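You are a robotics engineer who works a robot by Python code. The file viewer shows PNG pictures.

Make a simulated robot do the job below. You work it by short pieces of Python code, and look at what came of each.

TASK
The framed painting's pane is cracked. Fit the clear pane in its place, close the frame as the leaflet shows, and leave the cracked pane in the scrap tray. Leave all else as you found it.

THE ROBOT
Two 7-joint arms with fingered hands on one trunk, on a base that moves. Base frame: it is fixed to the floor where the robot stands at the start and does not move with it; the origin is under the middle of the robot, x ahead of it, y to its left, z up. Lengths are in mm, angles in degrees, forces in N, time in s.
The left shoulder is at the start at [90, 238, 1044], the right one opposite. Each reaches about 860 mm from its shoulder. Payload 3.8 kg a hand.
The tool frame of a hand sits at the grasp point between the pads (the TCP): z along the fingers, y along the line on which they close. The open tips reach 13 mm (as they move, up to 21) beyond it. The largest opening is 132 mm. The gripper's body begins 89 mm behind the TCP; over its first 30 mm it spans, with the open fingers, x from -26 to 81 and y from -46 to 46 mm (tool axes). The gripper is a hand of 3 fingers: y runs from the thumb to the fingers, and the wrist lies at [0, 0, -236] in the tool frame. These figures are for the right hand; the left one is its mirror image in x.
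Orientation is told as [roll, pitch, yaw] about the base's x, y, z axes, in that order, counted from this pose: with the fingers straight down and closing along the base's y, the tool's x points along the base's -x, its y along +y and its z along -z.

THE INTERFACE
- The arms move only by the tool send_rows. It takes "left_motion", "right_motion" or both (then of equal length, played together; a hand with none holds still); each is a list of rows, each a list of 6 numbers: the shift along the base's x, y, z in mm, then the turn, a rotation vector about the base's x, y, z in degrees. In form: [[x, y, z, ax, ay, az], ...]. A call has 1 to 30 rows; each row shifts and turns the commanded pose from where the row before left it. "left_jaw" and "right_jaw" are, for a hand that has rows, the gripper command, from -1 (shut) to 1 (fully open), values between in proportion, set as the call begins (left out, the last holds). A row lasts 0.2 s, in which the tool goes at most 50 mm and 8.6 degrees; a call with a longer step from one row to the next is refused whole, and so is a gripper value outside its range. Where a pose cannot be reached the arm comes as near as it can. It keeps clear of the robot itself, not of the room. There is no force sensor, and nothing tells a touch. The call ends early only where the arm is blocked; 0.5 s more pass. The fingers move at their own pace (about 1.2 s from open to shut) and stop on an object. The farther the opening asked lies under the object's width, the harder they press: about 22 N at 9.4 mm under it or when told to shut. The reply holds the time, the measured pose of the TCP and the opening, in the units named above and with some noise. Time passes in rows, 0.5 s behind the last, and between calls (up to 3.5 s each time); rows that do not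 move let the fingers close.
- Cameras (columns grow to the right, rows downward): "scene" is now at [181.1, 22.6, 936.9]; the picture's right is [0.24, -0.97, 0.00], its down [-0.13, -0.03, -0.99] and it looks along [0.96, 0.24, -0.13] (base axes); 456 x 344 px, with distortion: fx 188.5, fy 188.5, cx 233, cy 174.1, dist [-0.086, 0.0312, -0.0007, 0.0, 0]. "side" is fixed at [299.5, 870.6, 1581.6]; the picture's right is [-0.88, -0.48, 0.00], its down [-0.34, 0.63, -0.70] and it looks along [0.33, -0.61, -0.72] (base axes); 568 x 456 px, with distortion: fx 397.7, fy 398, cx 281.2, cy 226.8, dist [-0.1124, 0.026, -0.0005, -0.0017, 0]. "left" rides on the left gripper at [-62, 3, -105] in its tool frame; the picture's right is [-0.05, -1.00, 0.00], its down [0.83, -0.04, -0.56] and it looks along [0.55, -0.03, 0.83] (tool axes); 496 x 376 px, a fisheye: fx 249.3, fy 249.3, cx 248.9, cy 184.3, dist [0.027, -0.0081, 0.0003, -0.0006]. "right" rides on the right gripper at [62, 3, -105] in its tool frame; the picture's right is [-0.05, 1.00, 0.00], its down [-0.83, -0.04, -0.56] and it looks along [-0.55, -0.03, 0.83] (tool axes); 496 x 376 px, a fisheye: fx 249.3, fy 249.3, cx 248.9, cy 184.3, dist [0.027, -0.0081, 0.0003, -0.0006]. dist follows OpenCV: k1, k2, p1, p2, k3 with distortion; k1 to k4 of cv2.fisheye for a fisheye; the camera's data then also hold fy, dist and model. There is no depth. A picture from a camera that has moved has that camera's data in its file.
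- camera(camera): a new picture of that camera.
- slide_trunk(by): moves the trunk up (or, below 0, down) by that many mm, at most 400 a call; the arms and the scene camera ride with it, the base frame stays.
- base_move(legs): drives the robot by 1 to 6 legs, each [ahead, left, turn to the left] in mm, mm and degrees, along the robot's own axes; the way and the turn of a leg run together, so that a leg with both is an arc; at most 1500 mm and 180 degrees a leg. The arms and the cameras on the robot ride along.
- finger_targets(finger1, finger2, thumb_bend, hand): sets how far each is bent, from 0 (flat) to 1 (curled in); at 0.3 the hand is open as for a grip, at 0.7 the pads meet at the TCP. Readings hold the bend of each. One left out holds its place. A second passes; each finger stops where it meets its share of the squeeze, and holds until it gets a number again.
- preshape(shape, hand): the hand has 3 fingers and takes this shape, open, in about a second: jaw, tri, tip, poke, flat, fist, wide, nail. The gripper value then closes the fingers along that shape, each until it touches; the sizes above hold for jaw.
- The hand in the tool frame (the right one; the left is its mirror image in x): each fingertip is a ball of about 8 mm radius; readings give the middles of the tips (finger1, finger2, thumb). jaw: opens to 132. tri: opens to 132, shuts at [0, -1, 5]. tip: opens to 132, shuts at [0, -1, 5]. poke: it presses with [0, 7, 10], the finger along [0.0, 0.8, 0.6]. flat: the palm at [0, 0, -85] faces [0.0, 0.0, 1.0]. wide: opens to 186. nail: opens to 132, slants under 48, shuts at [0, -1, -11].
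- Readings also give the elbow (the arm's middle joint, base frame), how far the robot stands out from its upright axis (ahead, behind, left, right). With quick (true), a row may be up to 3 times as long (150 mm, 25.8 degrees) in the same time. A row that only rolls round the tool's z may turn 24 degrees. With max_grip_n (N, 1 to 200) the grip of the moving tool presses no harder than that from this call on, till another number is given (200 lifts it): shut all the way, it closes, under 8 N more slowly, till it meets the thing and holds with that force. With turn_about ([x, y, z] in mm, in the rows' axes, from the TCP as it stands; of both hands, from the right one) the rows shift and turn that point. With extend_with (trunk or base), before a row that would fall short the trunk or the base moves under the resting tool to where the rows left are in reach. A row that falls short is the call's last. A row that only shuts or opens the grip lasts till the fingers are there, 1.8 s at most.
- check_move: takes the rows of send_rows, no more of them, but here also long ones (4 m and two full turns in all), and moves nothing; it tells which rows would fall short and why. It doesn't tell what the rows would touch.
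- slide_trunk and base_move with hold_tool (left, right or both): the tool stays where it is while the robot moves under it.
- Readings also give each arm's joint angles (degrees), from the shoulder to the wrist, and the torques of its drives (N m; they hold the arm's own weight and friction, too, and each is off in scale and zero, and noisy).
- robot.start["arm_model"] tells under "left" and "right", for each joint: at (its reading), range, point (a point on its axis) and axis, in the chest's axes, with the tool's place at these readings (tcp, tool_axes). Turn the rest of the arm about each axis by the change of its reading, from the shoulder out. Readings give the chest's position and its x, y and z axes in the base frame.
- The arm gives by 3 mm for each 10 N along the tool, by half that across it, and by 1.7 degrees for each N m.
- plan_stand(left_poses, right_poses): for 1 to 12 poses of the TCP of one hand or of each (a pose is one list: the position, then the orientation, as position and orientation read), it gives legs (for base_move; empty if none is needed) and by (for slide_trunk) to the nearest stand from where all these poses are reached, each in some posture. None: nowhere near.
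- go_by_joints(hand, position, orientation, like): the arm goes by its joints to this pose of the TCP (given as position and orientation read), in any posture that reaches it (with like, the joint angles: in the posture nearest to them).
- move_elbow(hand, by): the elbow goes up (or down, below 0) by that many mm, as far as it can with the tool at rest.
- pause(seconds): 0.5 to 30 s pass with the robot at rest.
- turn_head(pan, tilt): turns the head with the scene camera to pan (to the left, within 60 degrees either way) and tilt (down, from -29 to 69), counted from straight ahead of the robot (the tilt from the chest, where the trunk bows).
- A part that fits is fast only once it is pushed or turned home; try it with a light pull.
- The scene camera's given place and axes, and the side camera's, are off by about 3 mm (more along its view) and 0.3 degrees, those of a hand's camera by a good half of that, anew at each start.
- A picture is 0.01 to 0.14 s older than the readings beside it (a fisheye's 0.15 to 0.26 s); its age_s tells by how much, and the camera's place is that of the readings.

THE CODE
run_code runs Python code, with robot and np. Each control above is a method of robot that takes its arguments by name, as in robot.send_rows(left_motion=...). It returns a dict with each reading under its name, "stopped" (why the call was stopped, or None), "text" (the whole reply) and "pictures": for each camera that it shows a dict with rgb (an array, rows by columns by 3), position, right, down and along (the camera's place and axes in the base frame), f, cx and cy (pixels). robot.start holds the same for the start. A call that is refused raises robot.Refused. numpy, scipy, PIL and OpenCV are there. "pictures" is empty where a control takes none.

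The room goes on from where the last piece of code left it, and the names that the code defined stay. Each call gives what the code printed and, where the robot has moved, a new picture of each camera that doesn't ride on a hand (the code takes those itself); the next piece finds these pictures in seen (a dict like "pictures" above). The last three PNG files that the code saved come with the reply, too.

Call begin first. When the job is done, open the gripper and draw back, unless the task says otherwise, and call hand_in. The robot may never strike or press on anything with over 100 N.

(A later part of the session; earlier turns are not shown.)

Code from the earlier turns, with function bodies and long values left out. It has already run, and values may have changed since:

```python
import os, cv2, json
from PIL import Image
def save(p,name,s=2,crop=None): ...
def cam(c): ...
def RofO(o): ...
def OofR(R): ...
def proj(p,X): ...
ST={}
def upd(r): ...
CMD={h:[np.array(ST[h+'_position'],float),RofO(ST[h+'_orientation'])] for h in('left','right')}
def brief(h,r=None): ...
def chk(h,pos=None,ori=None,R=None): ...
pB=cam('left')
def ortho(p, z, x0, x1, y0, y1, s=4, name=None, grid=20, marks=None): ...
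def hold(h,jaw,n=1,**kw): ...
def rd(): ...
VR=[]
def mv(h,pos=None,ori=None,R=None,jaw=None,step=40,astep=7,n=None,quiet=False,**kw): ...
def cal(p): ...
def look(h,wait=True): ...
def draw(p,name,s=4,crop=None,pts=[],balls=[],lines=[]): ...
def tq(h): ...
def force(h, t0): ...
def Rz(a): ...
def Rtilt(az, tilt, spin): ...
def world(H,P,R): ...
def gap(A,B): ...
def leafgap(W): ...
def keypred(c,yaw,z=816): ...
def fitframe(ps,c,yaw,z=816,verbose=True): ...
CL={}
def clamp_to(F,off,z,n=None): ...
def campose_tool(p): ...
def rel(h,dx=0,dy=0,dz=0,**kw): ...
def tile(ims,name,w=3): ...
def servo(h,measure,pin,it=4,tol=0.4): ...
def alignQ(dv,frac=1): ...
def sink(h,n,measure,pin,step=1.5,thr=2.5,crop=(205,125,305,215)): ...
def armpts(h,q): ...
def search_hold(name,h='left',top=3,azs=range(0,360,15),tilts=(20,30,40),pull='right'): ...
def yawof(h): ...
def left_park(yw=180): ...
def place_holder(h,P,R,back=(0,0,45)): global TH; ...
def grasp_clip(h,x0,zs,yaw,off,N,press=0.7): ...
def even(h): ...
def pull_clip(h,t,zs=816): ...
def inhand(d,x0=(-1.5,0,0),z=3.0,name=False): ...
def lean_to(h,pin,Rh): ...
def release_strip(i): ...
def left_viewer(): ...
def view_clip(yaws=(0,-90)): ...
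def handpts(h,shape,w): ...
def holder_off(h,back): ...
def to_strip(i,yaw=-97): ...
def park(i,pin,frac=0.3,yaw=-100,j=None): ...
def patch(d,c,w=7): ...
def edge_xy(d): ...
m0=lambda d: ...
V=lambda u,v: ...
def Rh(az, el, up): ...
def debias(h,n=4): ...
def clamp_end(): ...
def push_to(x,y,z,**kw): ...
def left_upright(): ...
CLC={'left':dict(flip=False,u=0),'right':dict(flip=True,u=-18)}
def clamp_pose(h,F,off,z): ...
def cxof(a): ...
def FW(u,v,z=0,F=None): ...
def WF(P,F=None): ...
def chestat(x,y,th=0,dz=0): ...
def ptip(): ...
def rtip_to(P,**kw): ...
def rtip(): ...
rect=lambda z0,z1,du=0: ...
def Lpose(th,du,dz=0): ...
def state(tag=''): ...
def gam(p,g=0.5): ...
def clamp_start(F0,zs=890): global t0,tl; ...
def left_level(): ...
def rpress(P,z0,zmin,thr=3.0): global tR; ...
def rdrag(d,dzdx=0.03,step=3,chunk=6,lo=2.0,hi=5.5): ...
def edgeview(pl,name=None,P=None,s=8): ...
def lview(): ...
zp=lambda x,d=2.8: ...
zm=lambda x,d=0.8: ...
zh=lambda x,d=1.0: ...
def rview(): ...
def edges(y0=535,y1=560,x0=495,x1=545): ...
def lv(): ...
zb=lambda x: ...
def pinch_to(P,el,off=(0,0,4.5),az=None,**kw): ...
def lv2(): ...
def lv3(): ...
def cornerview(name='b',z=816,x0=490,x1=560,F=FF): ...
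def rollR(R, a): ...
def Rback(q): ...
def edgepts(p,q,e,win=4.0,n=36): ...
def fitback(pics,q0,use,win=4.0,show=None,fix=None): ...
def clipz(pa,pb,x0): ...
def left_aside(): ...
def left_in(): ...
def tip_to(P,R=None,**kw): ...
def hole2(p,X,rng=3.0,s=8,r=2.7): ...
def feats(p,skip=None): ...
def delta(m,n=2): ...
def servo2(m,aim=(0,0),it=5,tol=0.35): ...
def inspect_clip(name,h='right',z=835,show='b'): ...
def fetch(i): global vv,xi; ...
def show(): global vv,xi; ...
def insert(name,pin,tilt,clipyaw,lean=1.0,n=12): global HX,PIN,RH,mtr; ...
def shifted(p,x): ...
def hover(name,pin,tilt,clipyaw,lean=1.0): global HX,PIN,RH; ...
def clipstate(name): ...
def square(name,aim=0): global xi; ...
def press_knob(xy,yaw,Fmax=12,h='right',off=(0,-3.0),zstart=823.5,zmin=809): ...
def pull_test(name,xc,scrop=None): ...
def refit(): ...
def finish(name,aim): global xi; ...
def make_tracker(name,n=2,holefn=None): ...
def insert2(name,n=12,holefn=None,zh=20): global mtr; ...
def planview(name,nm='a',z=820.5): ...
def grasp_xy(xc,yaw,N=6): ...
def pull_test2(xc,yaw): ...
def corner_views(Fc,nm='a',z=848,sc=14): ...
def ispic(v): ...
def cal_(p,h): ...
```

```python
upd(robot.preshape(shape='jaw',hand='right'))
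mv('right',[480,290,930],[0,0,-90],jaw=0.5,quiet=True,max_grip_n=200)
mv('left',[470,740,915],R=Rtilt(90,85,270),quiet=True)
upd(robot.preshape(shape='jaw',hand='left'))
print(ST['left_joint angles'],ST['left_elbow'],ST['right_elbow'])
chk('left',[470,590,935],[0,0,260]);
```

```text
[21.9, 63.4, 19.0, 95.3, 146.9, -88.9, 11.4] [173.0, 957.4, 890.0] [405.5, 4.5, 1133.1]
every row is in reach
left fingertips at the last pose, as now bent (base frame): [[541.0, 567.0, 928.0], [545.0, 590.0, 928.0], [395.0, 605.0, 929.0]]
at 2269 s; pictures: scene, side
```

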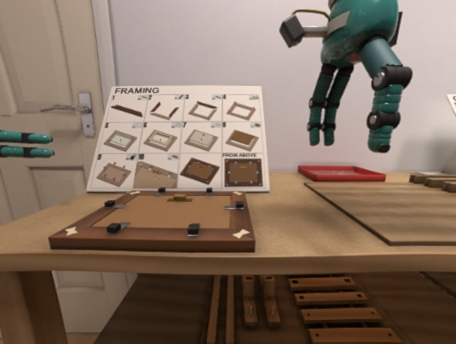

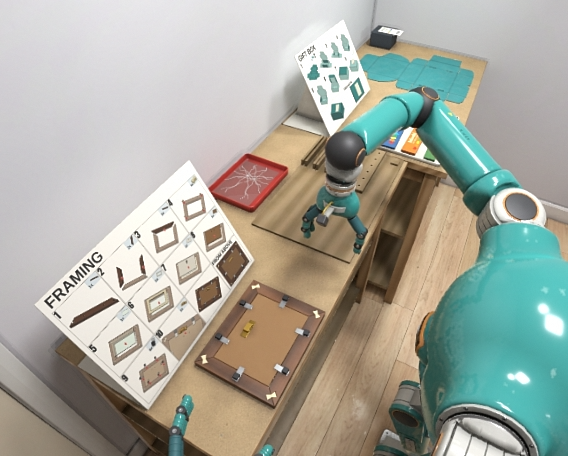

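```python
mv('left',[470,590,935],[0,0,260],astep=6);print(ST['left_joint angles'],ST['left_elbow'])
chk('left',[470,600,930],[0,0,170]);
```

```text
left pos [470.2, 591.3, 932.7] ori [0.3, 0.0, -100.1] w 131.9 err [ 0.2  1.3 -2.3] stop None
[106.2, 68.5, -48.1, 124.7, 105.1, -105.7, 73.3] [405.1, 871.8, 1082.2]
every row is in reach
left fingertips at the last pose, as now bent (base frame): [[445.0, 530.0, 923.0], [468.0, 527.0, 923.0], [482.0, 676.0, 923.0]]
at 2272 s; pictures: scene, side
```

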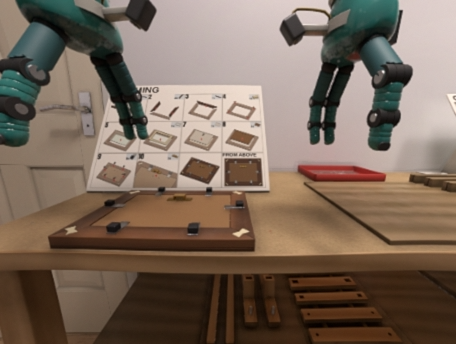

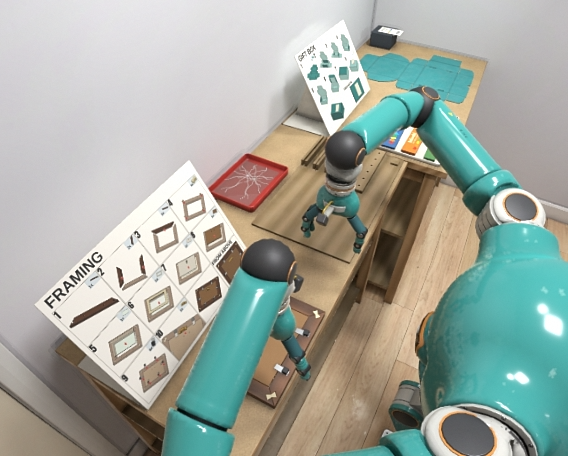

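```python
mv('left',[490,620,930],[0,0,170],astep=8,jaw=0.5,quiet=True);print(ST['left_joint angles'],ST['left_elbow'])
mv('left',[510,660,925],[0,0,85],astep=8);print(ST['left_joint angles'],ST['left_elbow'])
F0_=np.array([530.5,521.3,0.35])
for h_ in('left','right'):
    P_,R_=clamp_pose(h_,F0_,0,817);print(h_,P_,OofR(R_),leafgap(world(handpts(h_,'jaw',99),P_,R_)))
    chk(h_,P_,R=R_)
print([ (j['range']) for j in robot.start['arm_model']['left']['joints']] if 'joints' in robot.start['arm_model']['left'] else robot.start['arm_model']['left'])
```

```text
[105.3, 73.7, -50.8, 121.4, 104.3, -103.5, -25.2] [387.5, 892.1, 1089.2]
left pos [510.3, 660.2, 923.4] ori [0.2, 0.1, 84.9] w 98.3 err [ 0.3  0.2 -1.6] stop None
[99.9, 77.9, -48.1, 117.9, 101.8, -103.5, -119.2] [366.5, 910.0, 1083.9]
left [529.69 653.8  817.  ] [ 0.    0.   84.95] 47.19891399368082
every row is in reach
left fingertips at the last pose, as now bent (base frame): [[474.0, 672.0, 810.0], [472.0, 648.0, 808.0], [588.0, 649.0, 810.0]]
right [513.31 388.69 817.  ] [  0.     0.   -95.05] 61.995525590646
every row is in reach
right fingertips at the last pose, as now bent (base frame): [[571.0, 396.0, 811.0], [570.0, 372.0, 811.0], [454.0, 394.0, 812.0]]
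{'at': [80.34, 99.34, -21.2, 101.8, -73.33, 114.34, -57.46], 'range': [[-66.0, 170.0], [-23.0, 147.0], [-147.0, 147.0], [2.0, 144.0], [-164.0, 164.0], [-115.0, 115.0], [-172.0, 172.0]], 'point': [[20.0, 173.9, 0.0], [40.1, 237.9, 16.2], [53.1, 330.1, 42.4], [98.6, 536.3, 127.4], [150.4, 515.4, 210.0], [245.8, 416.3, 358.4], [272.5, 416.3, 310.4]], 'axis': [[0.0, -0.9553, -0.2955], [0.1678, -0.2913, 0.9418], [-0.1346, -0.9532, -0.2709], [0.8499, 0.0295, -0.5262], [-0.4712, 0.4896, -0.7336], [0.4698, 0.8433, 0.2611], [-0.4859, 0.0001, 0.874]], 'slides': [False, False, False, False, False, False, False], 'tcp': [360.6, 416.3, 151.9], 'tool_axes': [[-0.874, -0.0006, -0.4859], [-0.0004, 1.0, -0.0004], [0.4859, -0.0001, -0.874]]}
at 2278 s; pictures: scene, side
```

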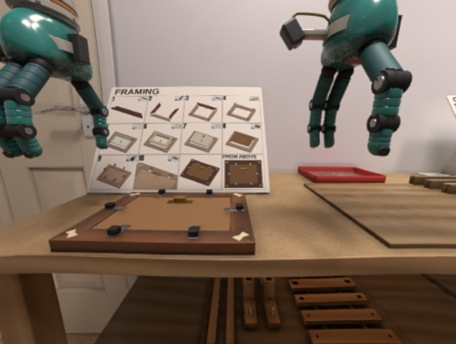

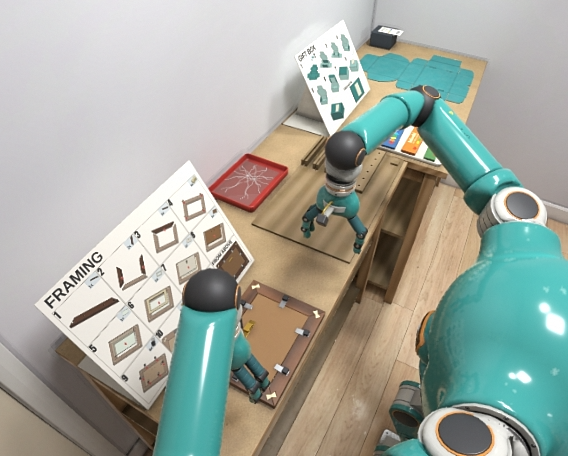

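```python
CLC['right']={'flip':False,'u':0}
mv('right',[490,330,925],[0,0,0],astep=8,quiet=True)
mv('right',[515,370,920],[0,0,95],astep=8);print(ST['right_joint angles'])
for h_ in('left','right'):
    P_,R_=clamp_pose(h_,F0_,8,890);mv(h_,P_,R=R_,jaw=0.5,quiet=True,astep=8,max_grip_n=200);debias(h_);mv(h_,P_)
CL.update(F=np.array(F0_,float),off=8,z=890)
clamp_to(F0_,7,832,n=4);brief('left');brief('right')
dl_,dr_=look('left'),look('right')
for q in (dl_,dr_):
    print(campose_tool(q)[0],fitframe([q],F0_[:2],F0_[2]))
tile([draw(gam(q,.7),None,2) for q in(dl_,dr_)],'a',2)
```

```text
right pos [515.7, 370.0, 919.9] ori [0.2, 0.4, 94.9] w 96.2 err [ 0.7  0.  -0.1] stop None
[114.1, 51.1, -61.8, 108.7, 98.4, -101.2, -100.6]
left bias [-0.19  1.2  -2.75]
left pos [530.0, 661.8, 890.4] ori [-0.1, 0.0, 84.8] w 98.3 err [0.36 0.   0.4 ] stop None
right bias [-0.13 -1.28 -0.25]
right pos [530.8, 380.7, 889.8] ori [0.1, 0.4, 95.9] w 96.3 err [-0.56 -0.1  -0.2 ] stop None
left pos [528.3, 660.5, 832.9] ori [0.0, 0.0, 84.8] w 98.3 err [-1.35 -0.3   0.9 ] stop None
right pos [531.6, 383.1, 832.1] ori [0.2, 0.4, 95.9] w 96.3 err [0.25 1.3  0.1 ] stop None
frame [531.   519.7    0.36] n 2 res [ 1.5  0.  -1.5 -0. ]
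[528.95 660.09 833.1 ] [531.   519.7    0.36]
frame [529.7  520.35   0.11] n 2 res [ 0.2  0.  -0.2 -0. ]
[530.91 382.41 832.02] [529.7  520.35   0.11]
at 2293 s; pictures: scene, side, a.png
```

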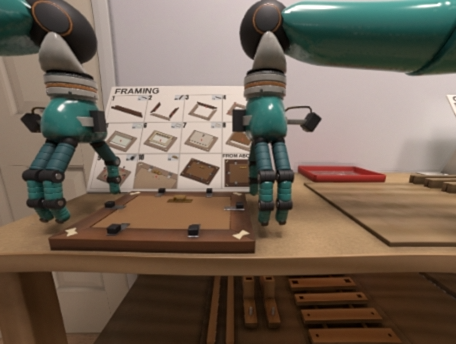

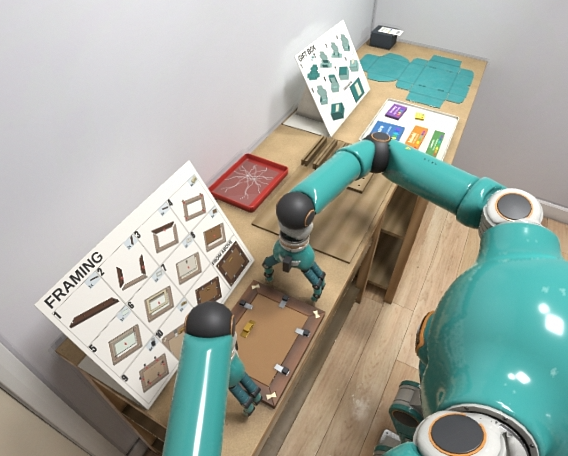

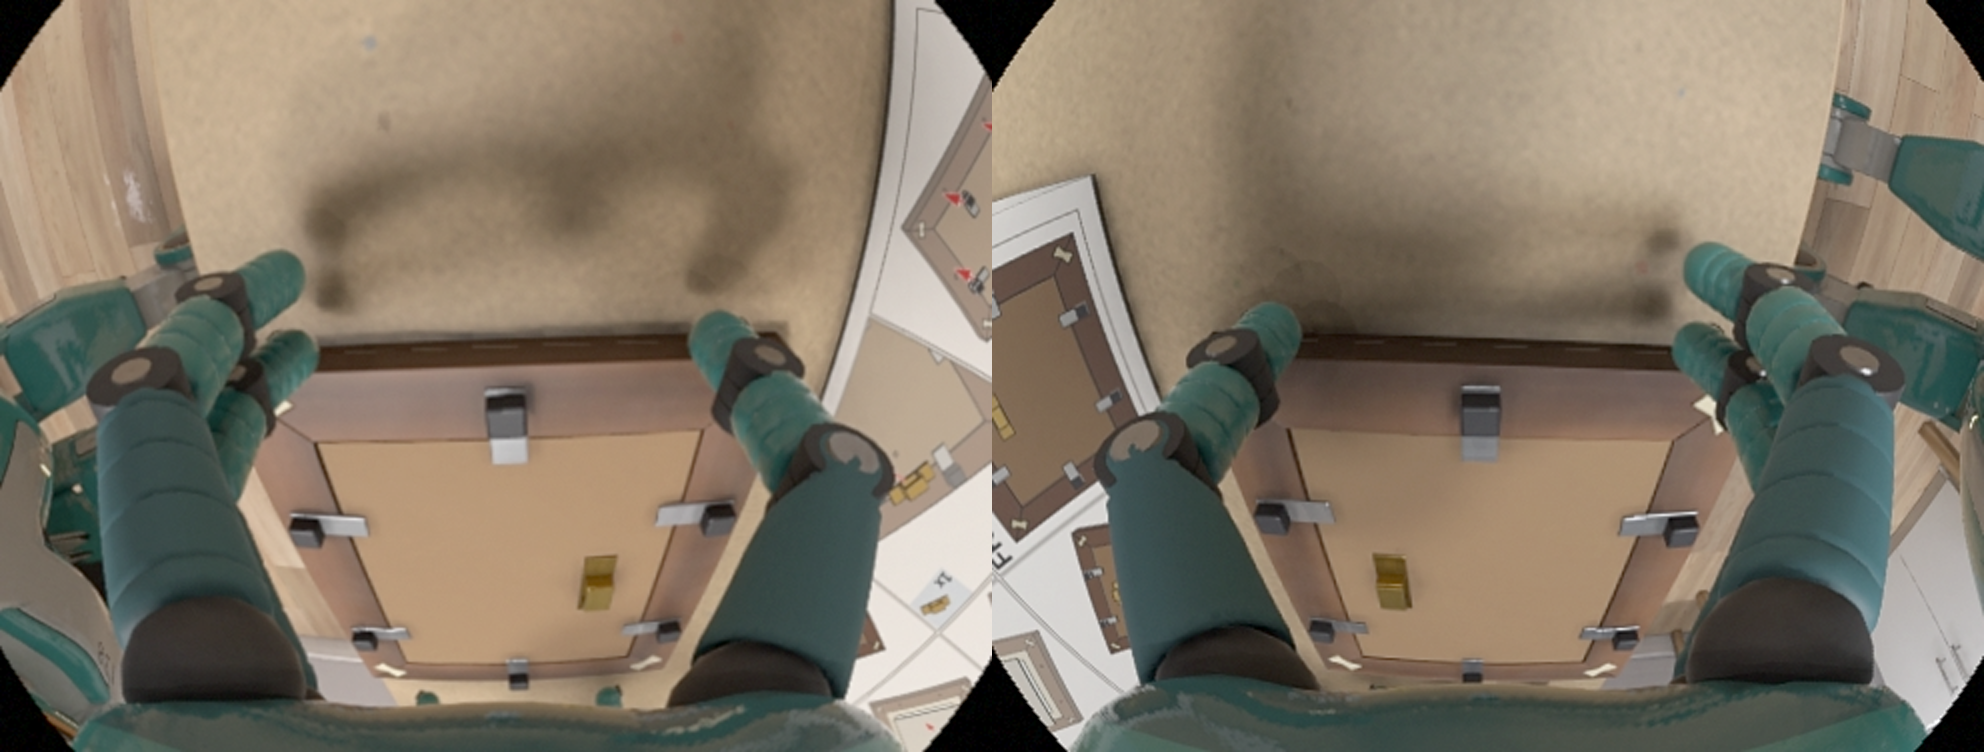

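```python
clamp_to(F0_,7,817,n=3);clamp_to(F0_,4,817,n=1)
tl=tq('left');t0=tq('right');vv=Rz(F0_[2])@[0,1,0]
bl_,br_=look('left'),look('right');sb_=cam('scene')
for off in(2,1,0,-1,-2,-2.8,-3.6,-4.3):
    clamp_to(F0_,off,817);fl,fr=force('left',tl),force('right',t0);print(off,ST['left_position'],ST['right_position'],fl,fr)
    if (fr-fl)@vv>8: break
al_,ar_=look('left'),look('right');sa_=cam('scene')
tile([draw(gam(q,.7),None,3,(100,140,400,350)) for q in(bl_,br_,al_,ar_)],'a',2)
tile([draw(gam(q,.7),None,7,(35,180,275,262)) for q in(sb_,sa_)],'b',1)
```

```text
2 [530.8, 656.2, 817.9] [531.7, 387.6, 816.9] [-0.61 -0.26  1.  ] [-0.33 -0.01  0.09]
1 [530.2, 655.4, 818.5] [531.6, 389.6, 816.1] [-0.68 -0.66  0.64] [-0.18 -0.03  0.27]
0 [529.3, 654.3, 818.0] [531.7, 389.8, 816.4] [-1.15 -1.41  0.45] [-1.11  0.34  0.7 ]
-1 [530.1, 654.2, 817.0] [531.7, 390.3, 816.4] [-0.96 -2.58  0.5 ] [-0.83  1.55  0.49]
-2 [527.7, 652.7, 817.6] [531.8, 391.3, 815.8] [-1.49 -5.12  0.6 ] [-0.9   2.55  0.47]
-2.8 [527.8, 652.5, 817.4] [532.0, 391.6, 815.7] [-0.04 -6.01  0.21] [-0.75  4.68 -0.23]
at 2300 s; pictures: scene, side, a.png, b.png
```

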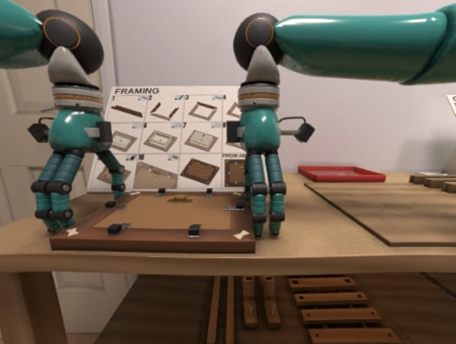

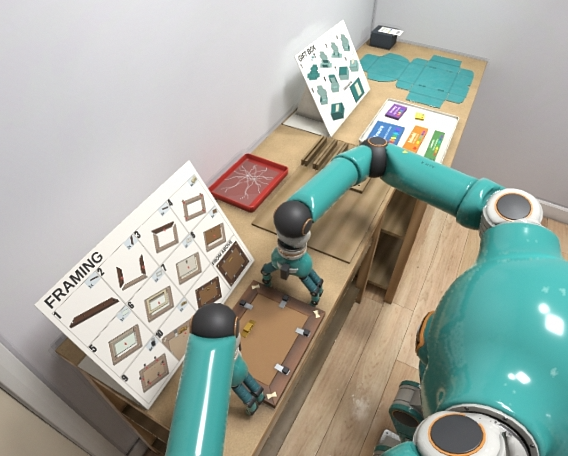

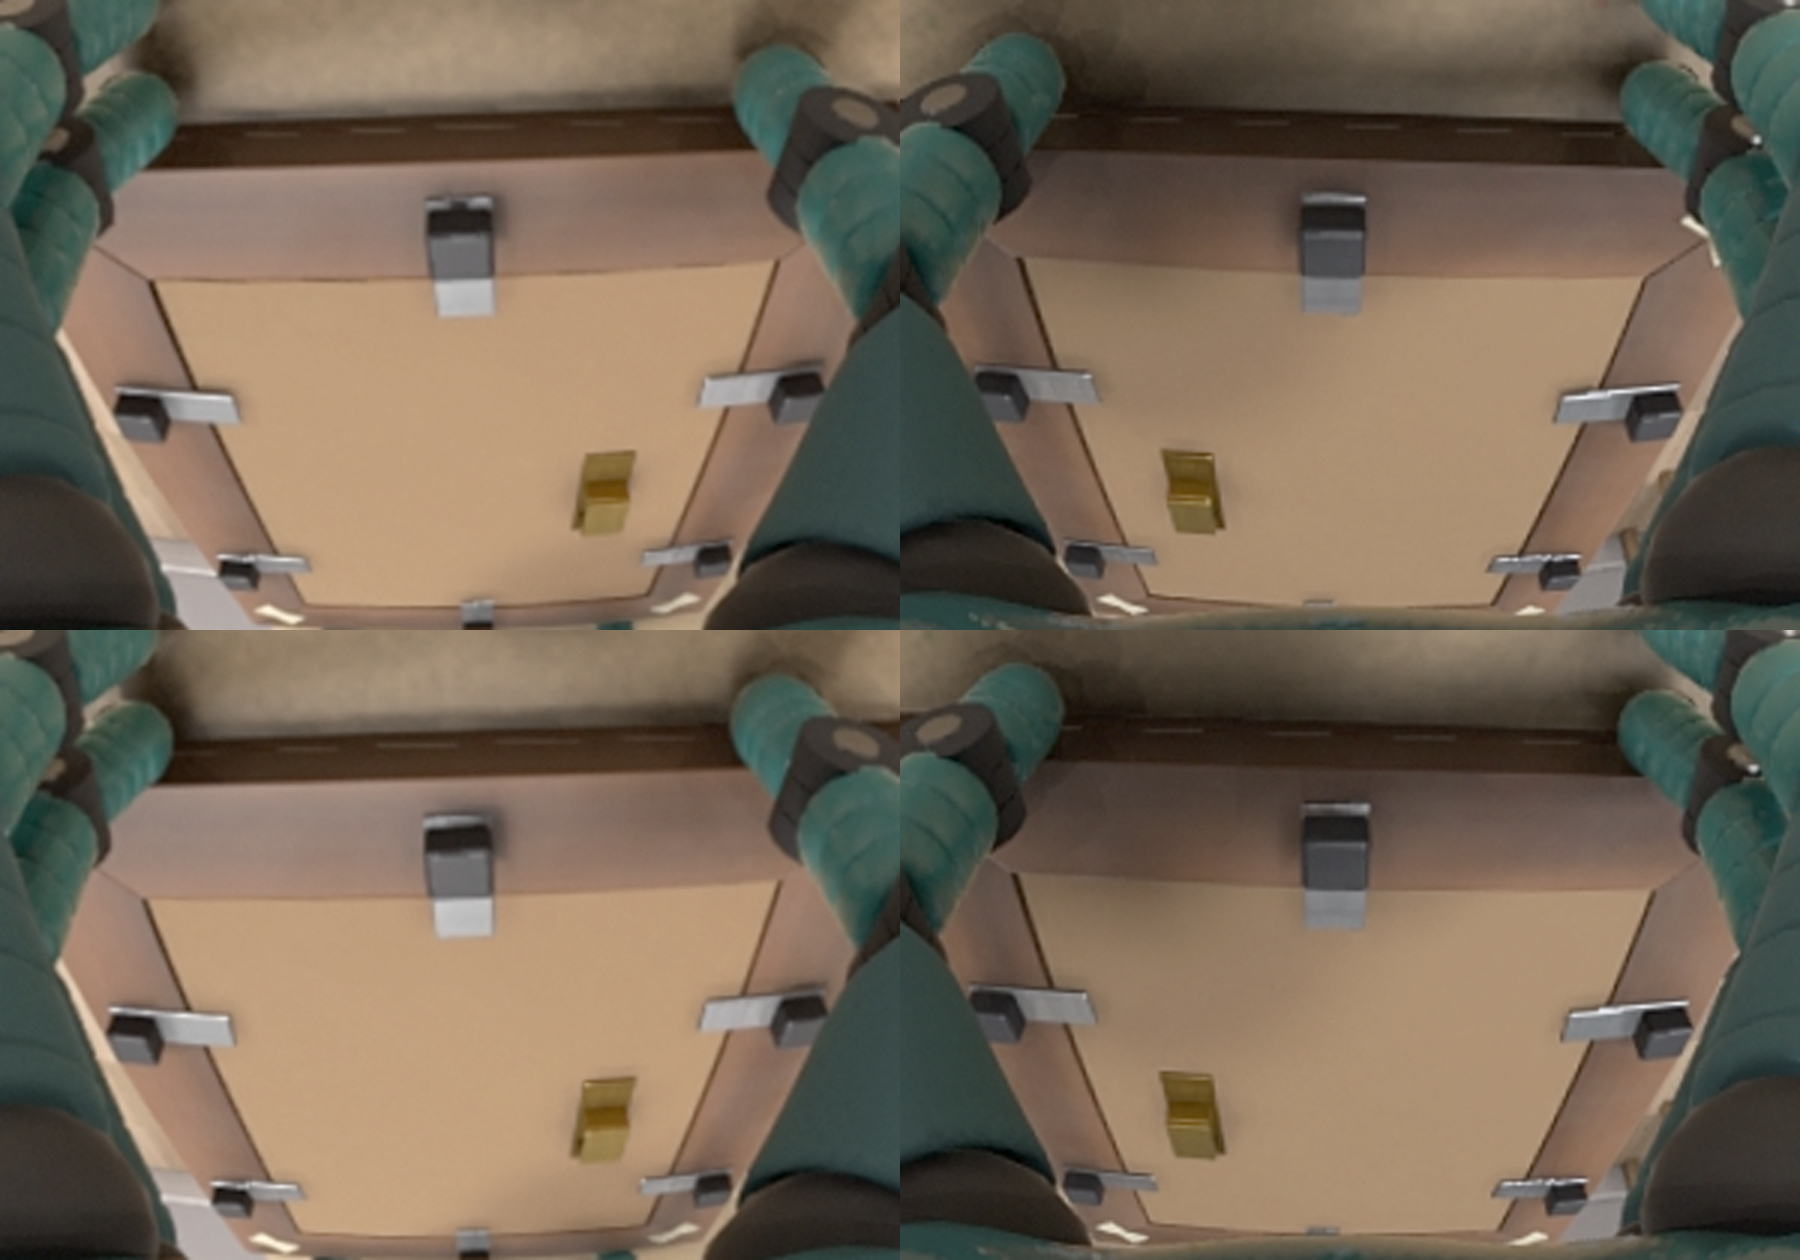

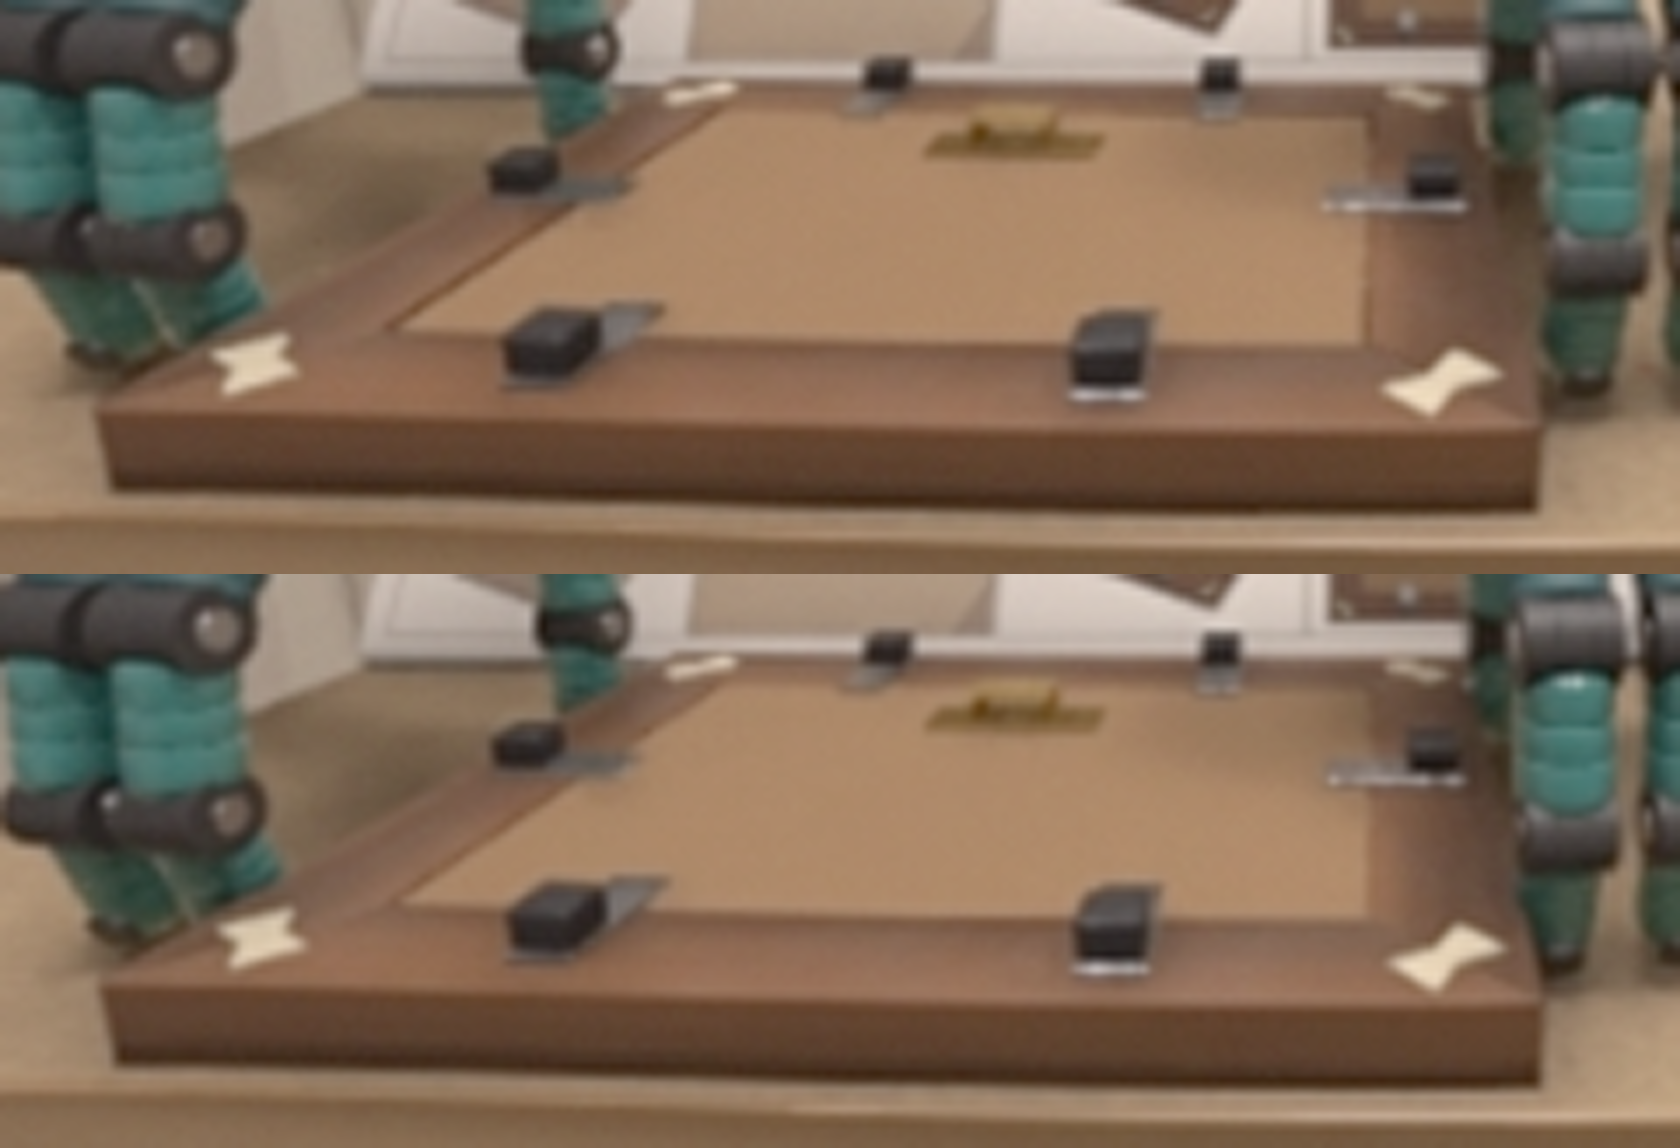

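```python
clamp_to(F0_,-1,817);clamp_to(F0_,1,817);clamp_to(F0_,7,817);clamp_to(F0_,8,900,n=5)
mv('left',[450,800,930],[0,0,85],quiet=True);print(ST['left_joint angles'],ST['left_elbow'])
mv('right',[530,410,905],[0,0,0],astep=8,quiet=True)
hold('right',1,2)
print(gap(world(handpts('right','jaw',132),[600,612,863],RofO([0,0,0])),world(handpts('left','jaw',99),[450,800,930],RofO([0,0,85]))),
      gap(world(handpts('right','jaw',132),[473,612,888],RofO([0,0,0])),world(handpts('left','jaw',99),[450,800,930],RofO([0,0,85]))))
cp1=corner_views([530.5,521.0],z=852)
```

```text
[86.6, 112.3, -43.4, 124.0, 112.4, -91.2, -144.7] [204.3, 970.7, 1147.9]
123.3 97.1
at 2322 s; pictures: scene, side, a.png
```

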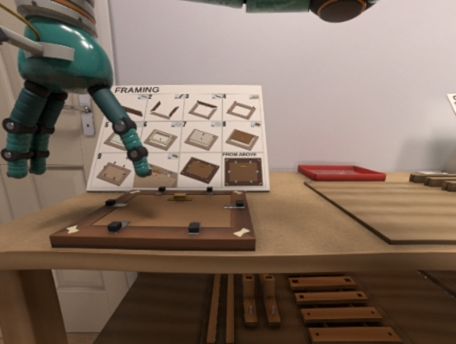

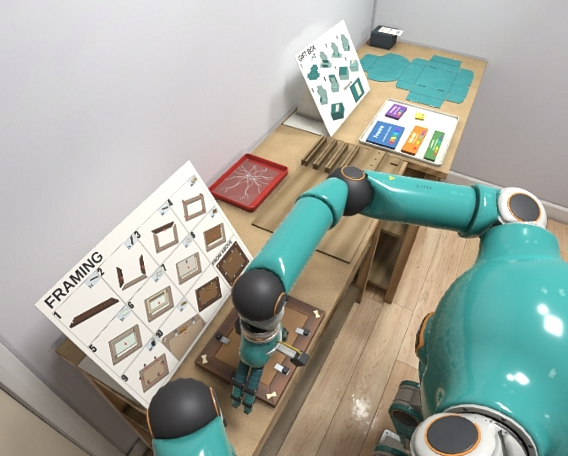

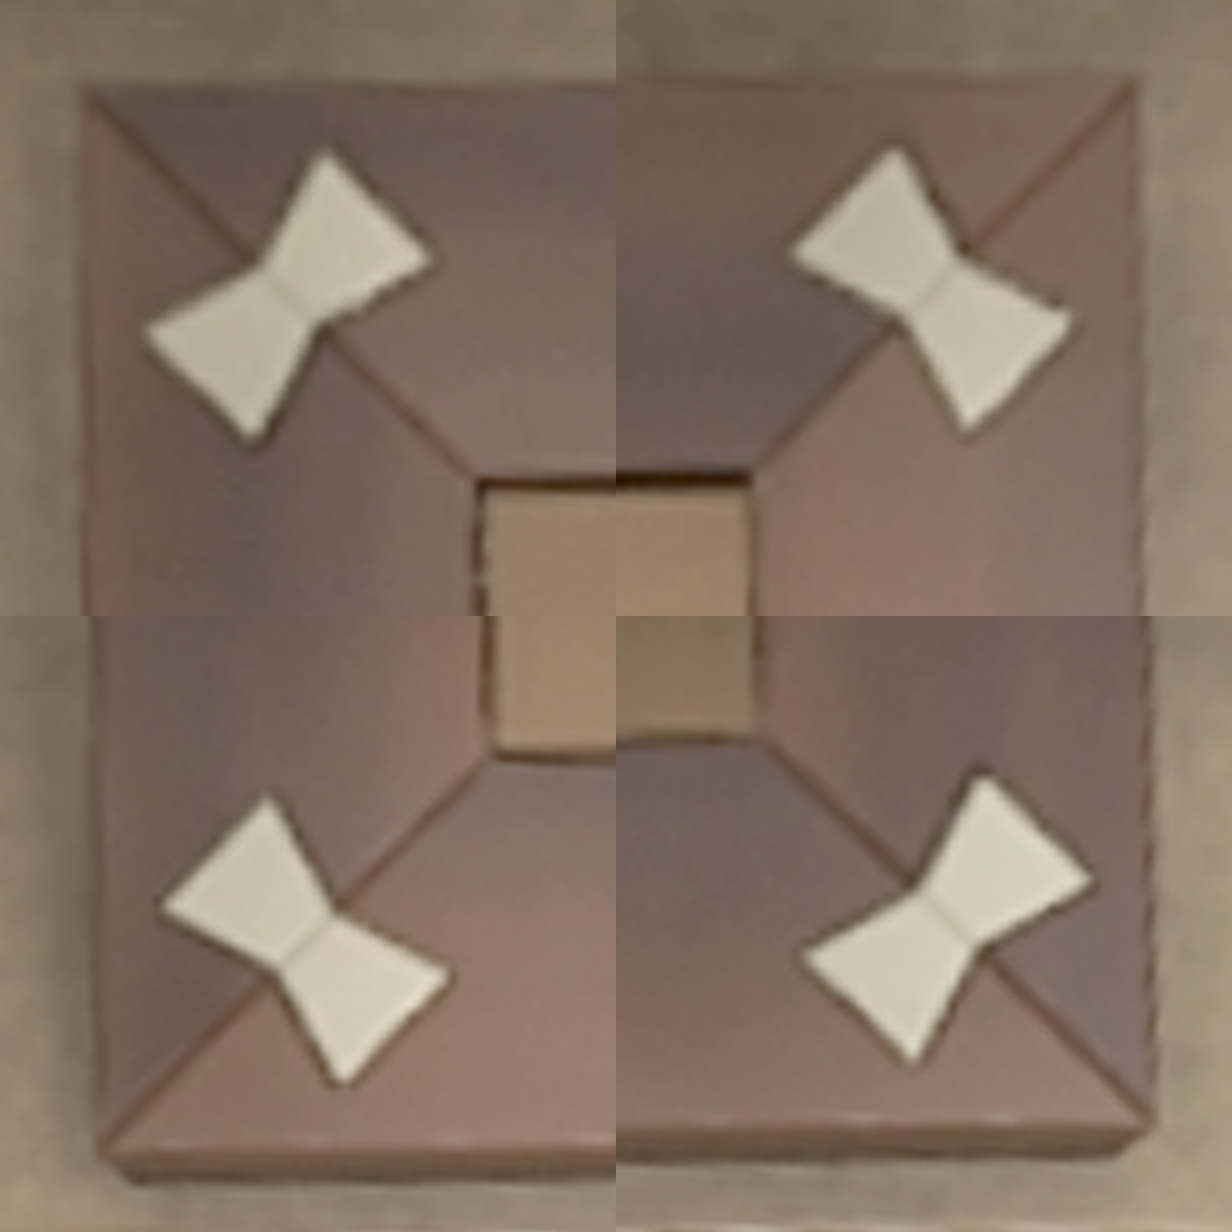

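```python
print(VR[0].keys())
q0=cal(VR[0]) if 'tp' in VR[0] else VR[0]
Pq,Rq=campose_tool(q0);print(Pq,OofR(Rq))
mv('right',Pq,R=Rq,quiet=True)
q1=look('right')
Image.fromarray(np.vstack([ortho(gam(q,.7),816,425,635,390,650,4.2,None,0) for q in(q0,q1)])).save('a.png')
for q in(q0,q1): fitframe([q],[530,521],0.3)
```

```text
dict_keys(['position', 'right', 'down', 'along', 'f', 'cx', 'cy', 'fy', 'dist', 'model', 'age_s', 'rgb', 'tp', 'to', 'hand', 'tips', 'cp', 'co'])
[469.87 521.68 902.29] [-0.05 -0.05  0.1 ]
frame [528.9  521.5   -0.06] n 4 res [-0.  -0.   0.2 -0.  -0.2 -0.3 -0.   0.3]
frame [530.45 521.52   0.54] n 4 res [-0.2 -0.3 -0.2  0.4  0.2  0.2  0.2 -0.2]
at 2324 s; pictures: scene, side, a.png
```

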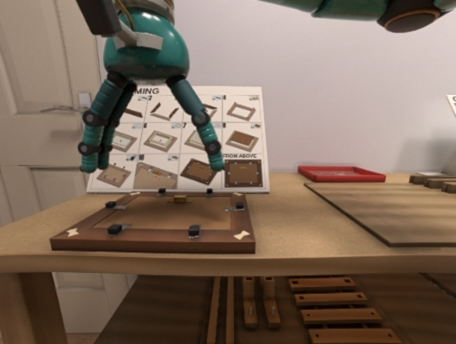

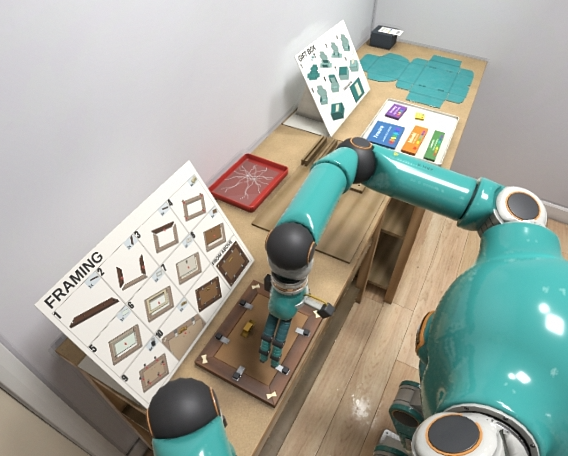

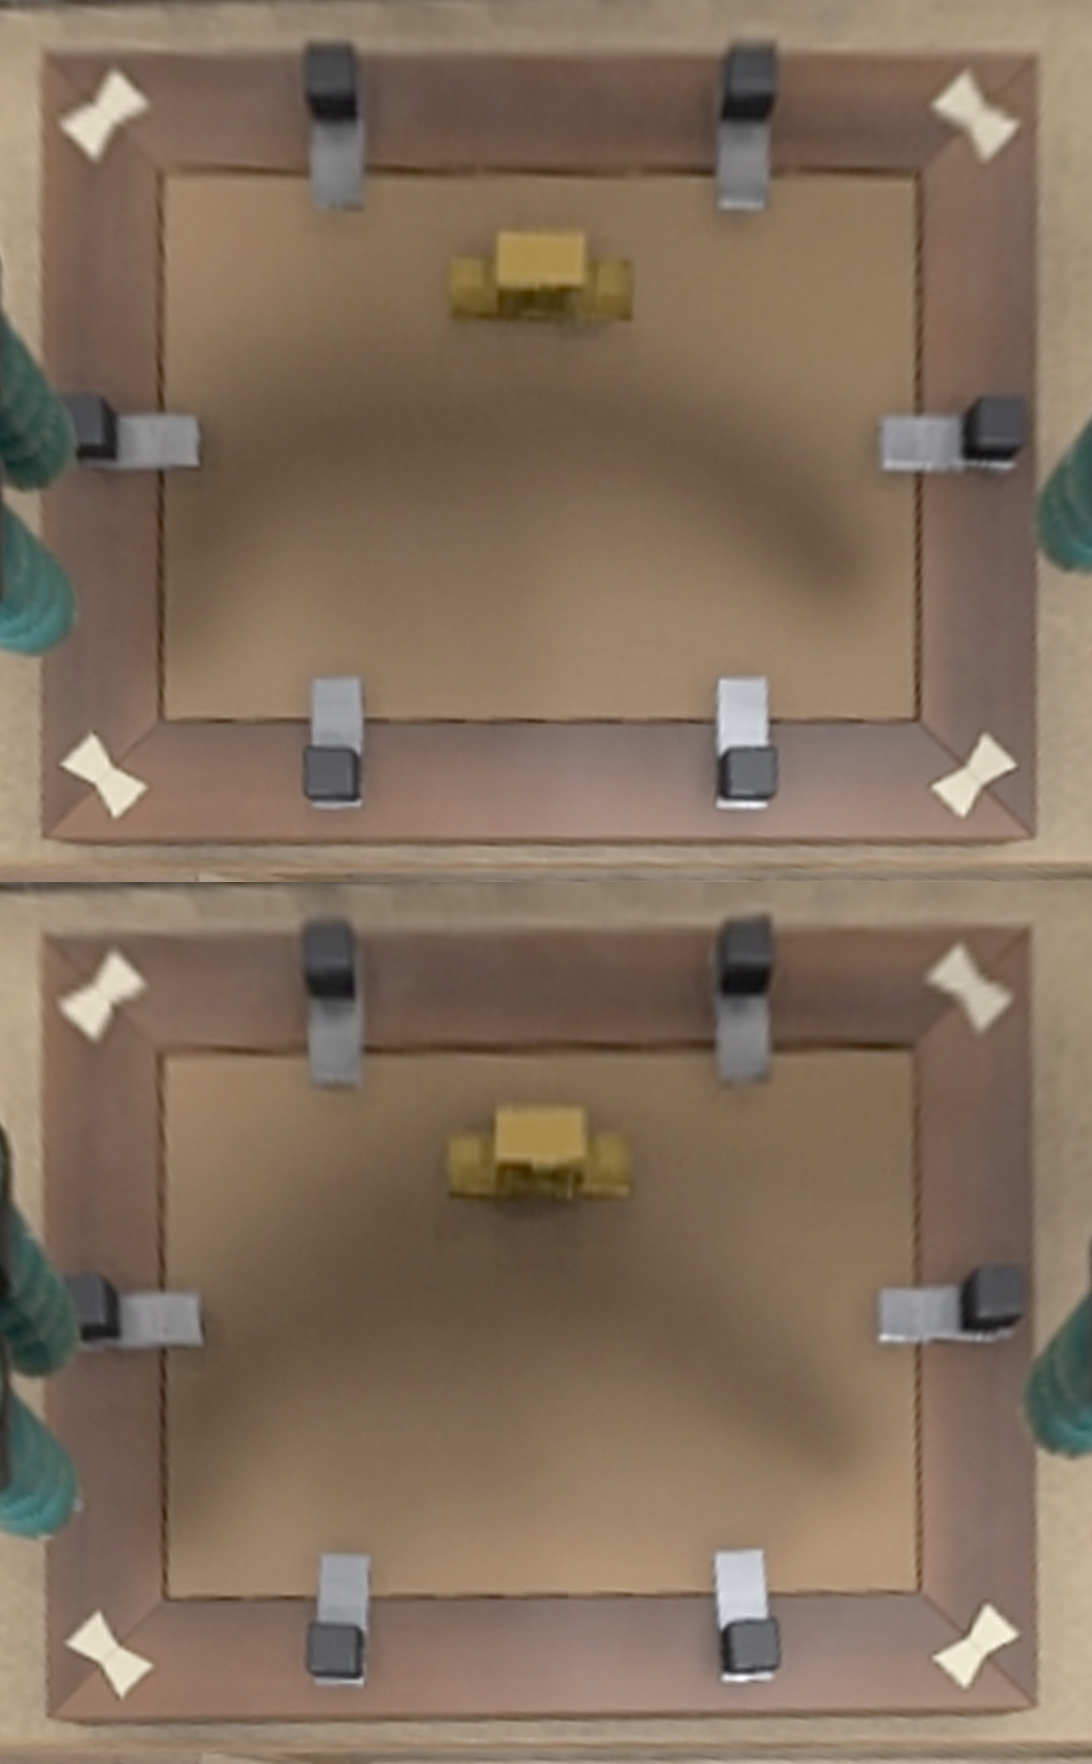

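```python
FF=np.array([530.45,521.5,0.54])
KP=keypred(FF[:2],FF[2],816);print(KP)
mv('right',[480,470,880],[0,0,0],quiet=True)
hold('right',-1,2,max_grip_n=200)
tips_=np.mean([ (rd(),np.array(ST['right_fingertips']))[1] for i in range(4)],0);print(tips_)
RK=Rtilt(270,14,0)
print(RK@tips_.T)
def press_key(xy,Fmax=11):
    o=RK@tips_[2];zc=816+8.7-o[2]
    tg=np.r_[np.array(xy[:2])-o[:2]]
    print(' gap to leaflet',leafgap(world(handpts('right','jaw',0),np.r_[tg,zc-4],RK)))
    mv('right',np.r_[tg,zc+35],R=RK,quiet=True,step=30)
    mv('right',np.r_[tg,zc+6],quiet=True,step=8)
    P=np.mean([campose_tool(look('right'))[0] for i in range(2)],0);dl=tg-P[:2];print(' centre',dl,P[2]-zc)
    rel('right',*np.clip(dl,-3,3));rel('right',dz=-(P[2]-zc-3),step=3)
    t=tq('right');out=[]
    for i in range(14):
        rel('right',dz=-1.2);f=force('right',t);out.append('%.1f:%.1f'%(ST['right_position'][2]-zc,-f[2]))
        if f[2]<-Fmax: break
    print('  press dz:F',' '.join(out),f)
    pk=look('right')
    mv('right',np.r_[CMD['right'][0][:2],zc+6],quiet=True,step=2);mv('right',np.r_[CMD['right'][0][:2],zc+35],quiet=True,step=10)
    return pk
```

```text
[[452.83 417.26 816.  ]
 [450.88 624.25 816.  ]
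 [608.07 625.74 816.  ]
 [610.02 418.75 816.  ]]
[[ 11.3   0.3   4.6]
 [-12.5   0.4   4.3]
 [ -1.   -2.7   1.7]]
[[-11.3   12.5    1.  ]
 [  1.4    1.43  -2.21]
 [ -4.39  -4.08  -2.3 ]]
at 2332 s; pictures: scene, side
```

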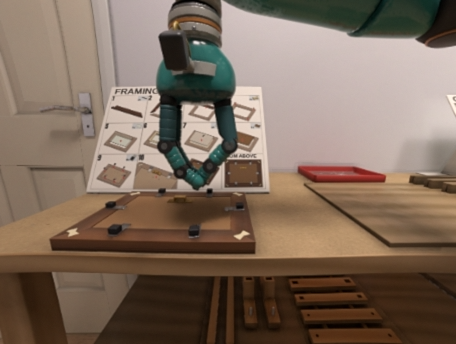

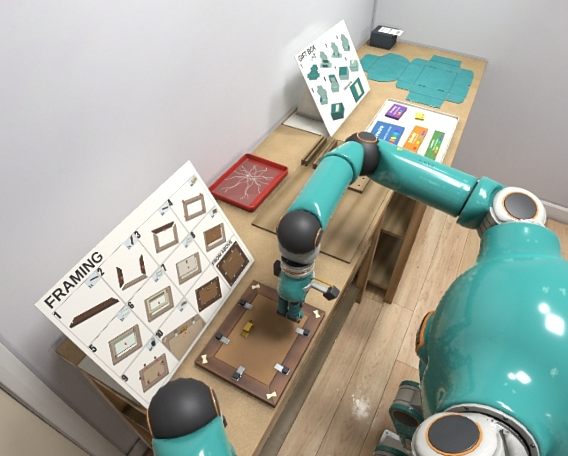

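```python
RK=Rtilt(180,14,0)
print((RK@tips_.T).T)
def press_key(xy,Fmax=11):
    o=RK@tips_[0];zc=816+8.2-o[2]
    tg=np.r_[np.array(xy[:2])-o[:2]]
    print(' gap to leaflet',leafgap(world(handpts('right','jaw',0),np.r_[tg,zc-4],RK)))
    mv('right',np.r_[tg,zc+35],R=RK,quiet=True,step=30)
    mv('right',np.r_[tg,zc+6],quiet=True,step=8)
    P=np.mean([campose_tool(look('right'))[0] for i in range(2)],0);dl=tg-P[:2];print(' centre',dl,P[2]-zc)
    rel('right',*np.clip(dl,-3,3));rel('right',dz=-(P[2]-zc-3),step=3)
    t=tq('right');out=[]
    for i in range(12):
        rel('right',dz=-1.2);f=force('right',t);out.append('%.1f:%.1f'%(ST['right_position'][2]-zc,-f[2]))
        if f[2]<-Fmax: break
    print('  press dz:F',' '.join(out),f,ST['right_fingertips'])
    pk=look('right');sk=cam('scene')
    mv('right',np.r_[CMD['right'][0][:2],zc+6],quiet=True,step=2);mv('right',np.r_[CMD['right'][0][:2],zc+35],quiet=True,step=10)
    u=proj(sk,np.r_[xy[:2],816])[0].astype(int)
    return draw(gam(pk,.7),None,4,(170,110,330,260)),draw(gam(sk,.7),None,8,(u[0]-40,u[1]-45,u[0]+40,u[1]+30))
kp_=press_key(KP[0]);tile(list(kp_),'a',2)
```

```text
[[-9.85  0.3  -7.2 ]
 [13.17  0.4  -1.15]
 [ 1.38 -2.7  -1.41]]
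 gap to leaflet 152.60025225085414
 centre [-0.62 -0.68] 6.206571009316576
  press dz:F 0.8:-0.1 0.7:3.2 0.4:4.7 -0.2:6.3 -0.5:8.8 -1.0:10.7 -1.4:13.6 [  0.11  -2.56 -13.64] [[12.0, -0.7, 2.5], [-12.5, 0.4, 4.3], [-1.0, -2.7, 1.7]]
at 2342 s; pictures: scene, side, a.png
```

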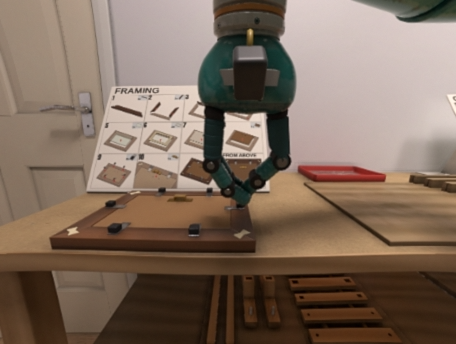

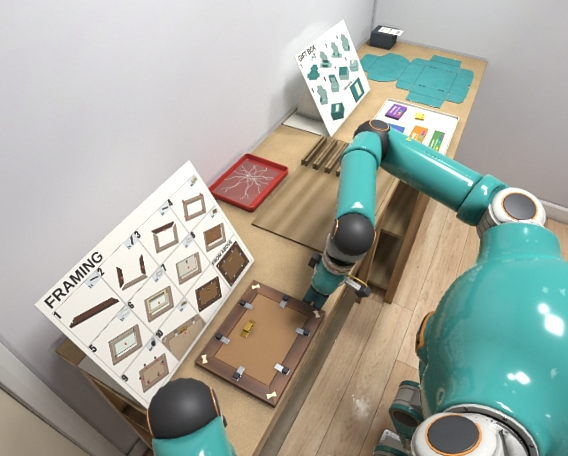

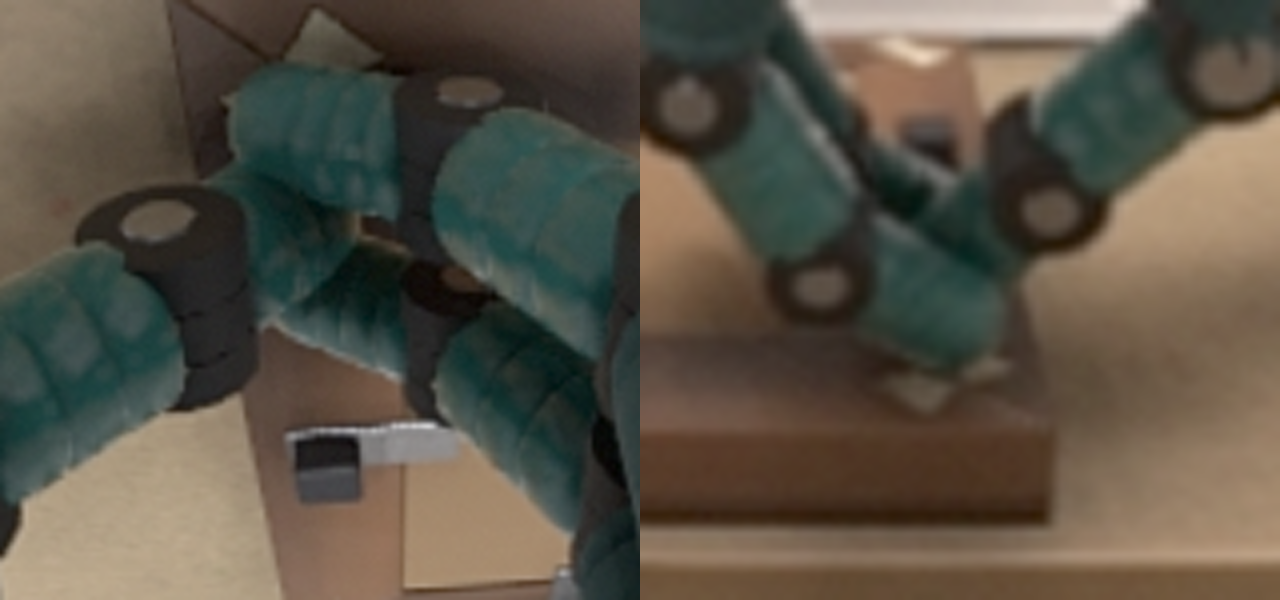

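```python
outs_=[]
for i_ in (3,2,1):
    outs_+=list(press_key(KP[i_],10))
tile([cv2.resize(o_,None,fx=.8,fy=.8) for o_ in outs_],'a',2)
mv('right',[480,600,890],[0,0,0],quiet=True,jaw=1);hold('right',1,3)
cp2=corner_views([530.5,521.0],'b',z=852)
```

```text
gap to leaflet 15.056361244018081
 centre [-0.12  0.57] 5.632311190421774
  press dz:F 0.1:0.0 0.0:-0.7 0.4:3.1 0.0:4.8 -0.1:4.7 1.0:6.4 0.7:8.3 -1.2:9.6 -1.3:11.0 [ -2.04  -2.68 -11.  ] [[12.3, -0.9, 1.2], [-12.5, 0.4, 4.3], [-0.2, -2.9, 1.2]]
 gap to leaflet 16.763398880221335
 centre [-0.3  -0.39] 4.259232173243504
  press dz:F 3.2:0.0 1.0:-0.0 1.3:-0.6 1.1:2.1 0.9:3.6 -0.7:6.1 -1.1:7.1 -1.4:9.2 -1.5:10.8 [ -0.95  -2.77 -10.84] [[11.7, -1.2, 2.1], [-12.5, 0.4, 4.3], [-0.2, -2.9, 1.2]]
 gap to leaflet 154.30728988705732
 centre [-0.14 -0.76] 6.262157632538333
  press dz:F 0.5:0.0 -0.2:-0.0 -0.8:1.8 -1.0:5.1 -1.5:5.7 -1.8:8.2 -1.9:9.4 -2.2:12.6 [ -0.51  -1.06 -12.65] [[12.2, -2.8, 1.9], [-12.5, 0.4, 4.3], [-0.2, -2.9, 1.2]]
at 2391 s; pictures: scene, side, a.png, b.png
```

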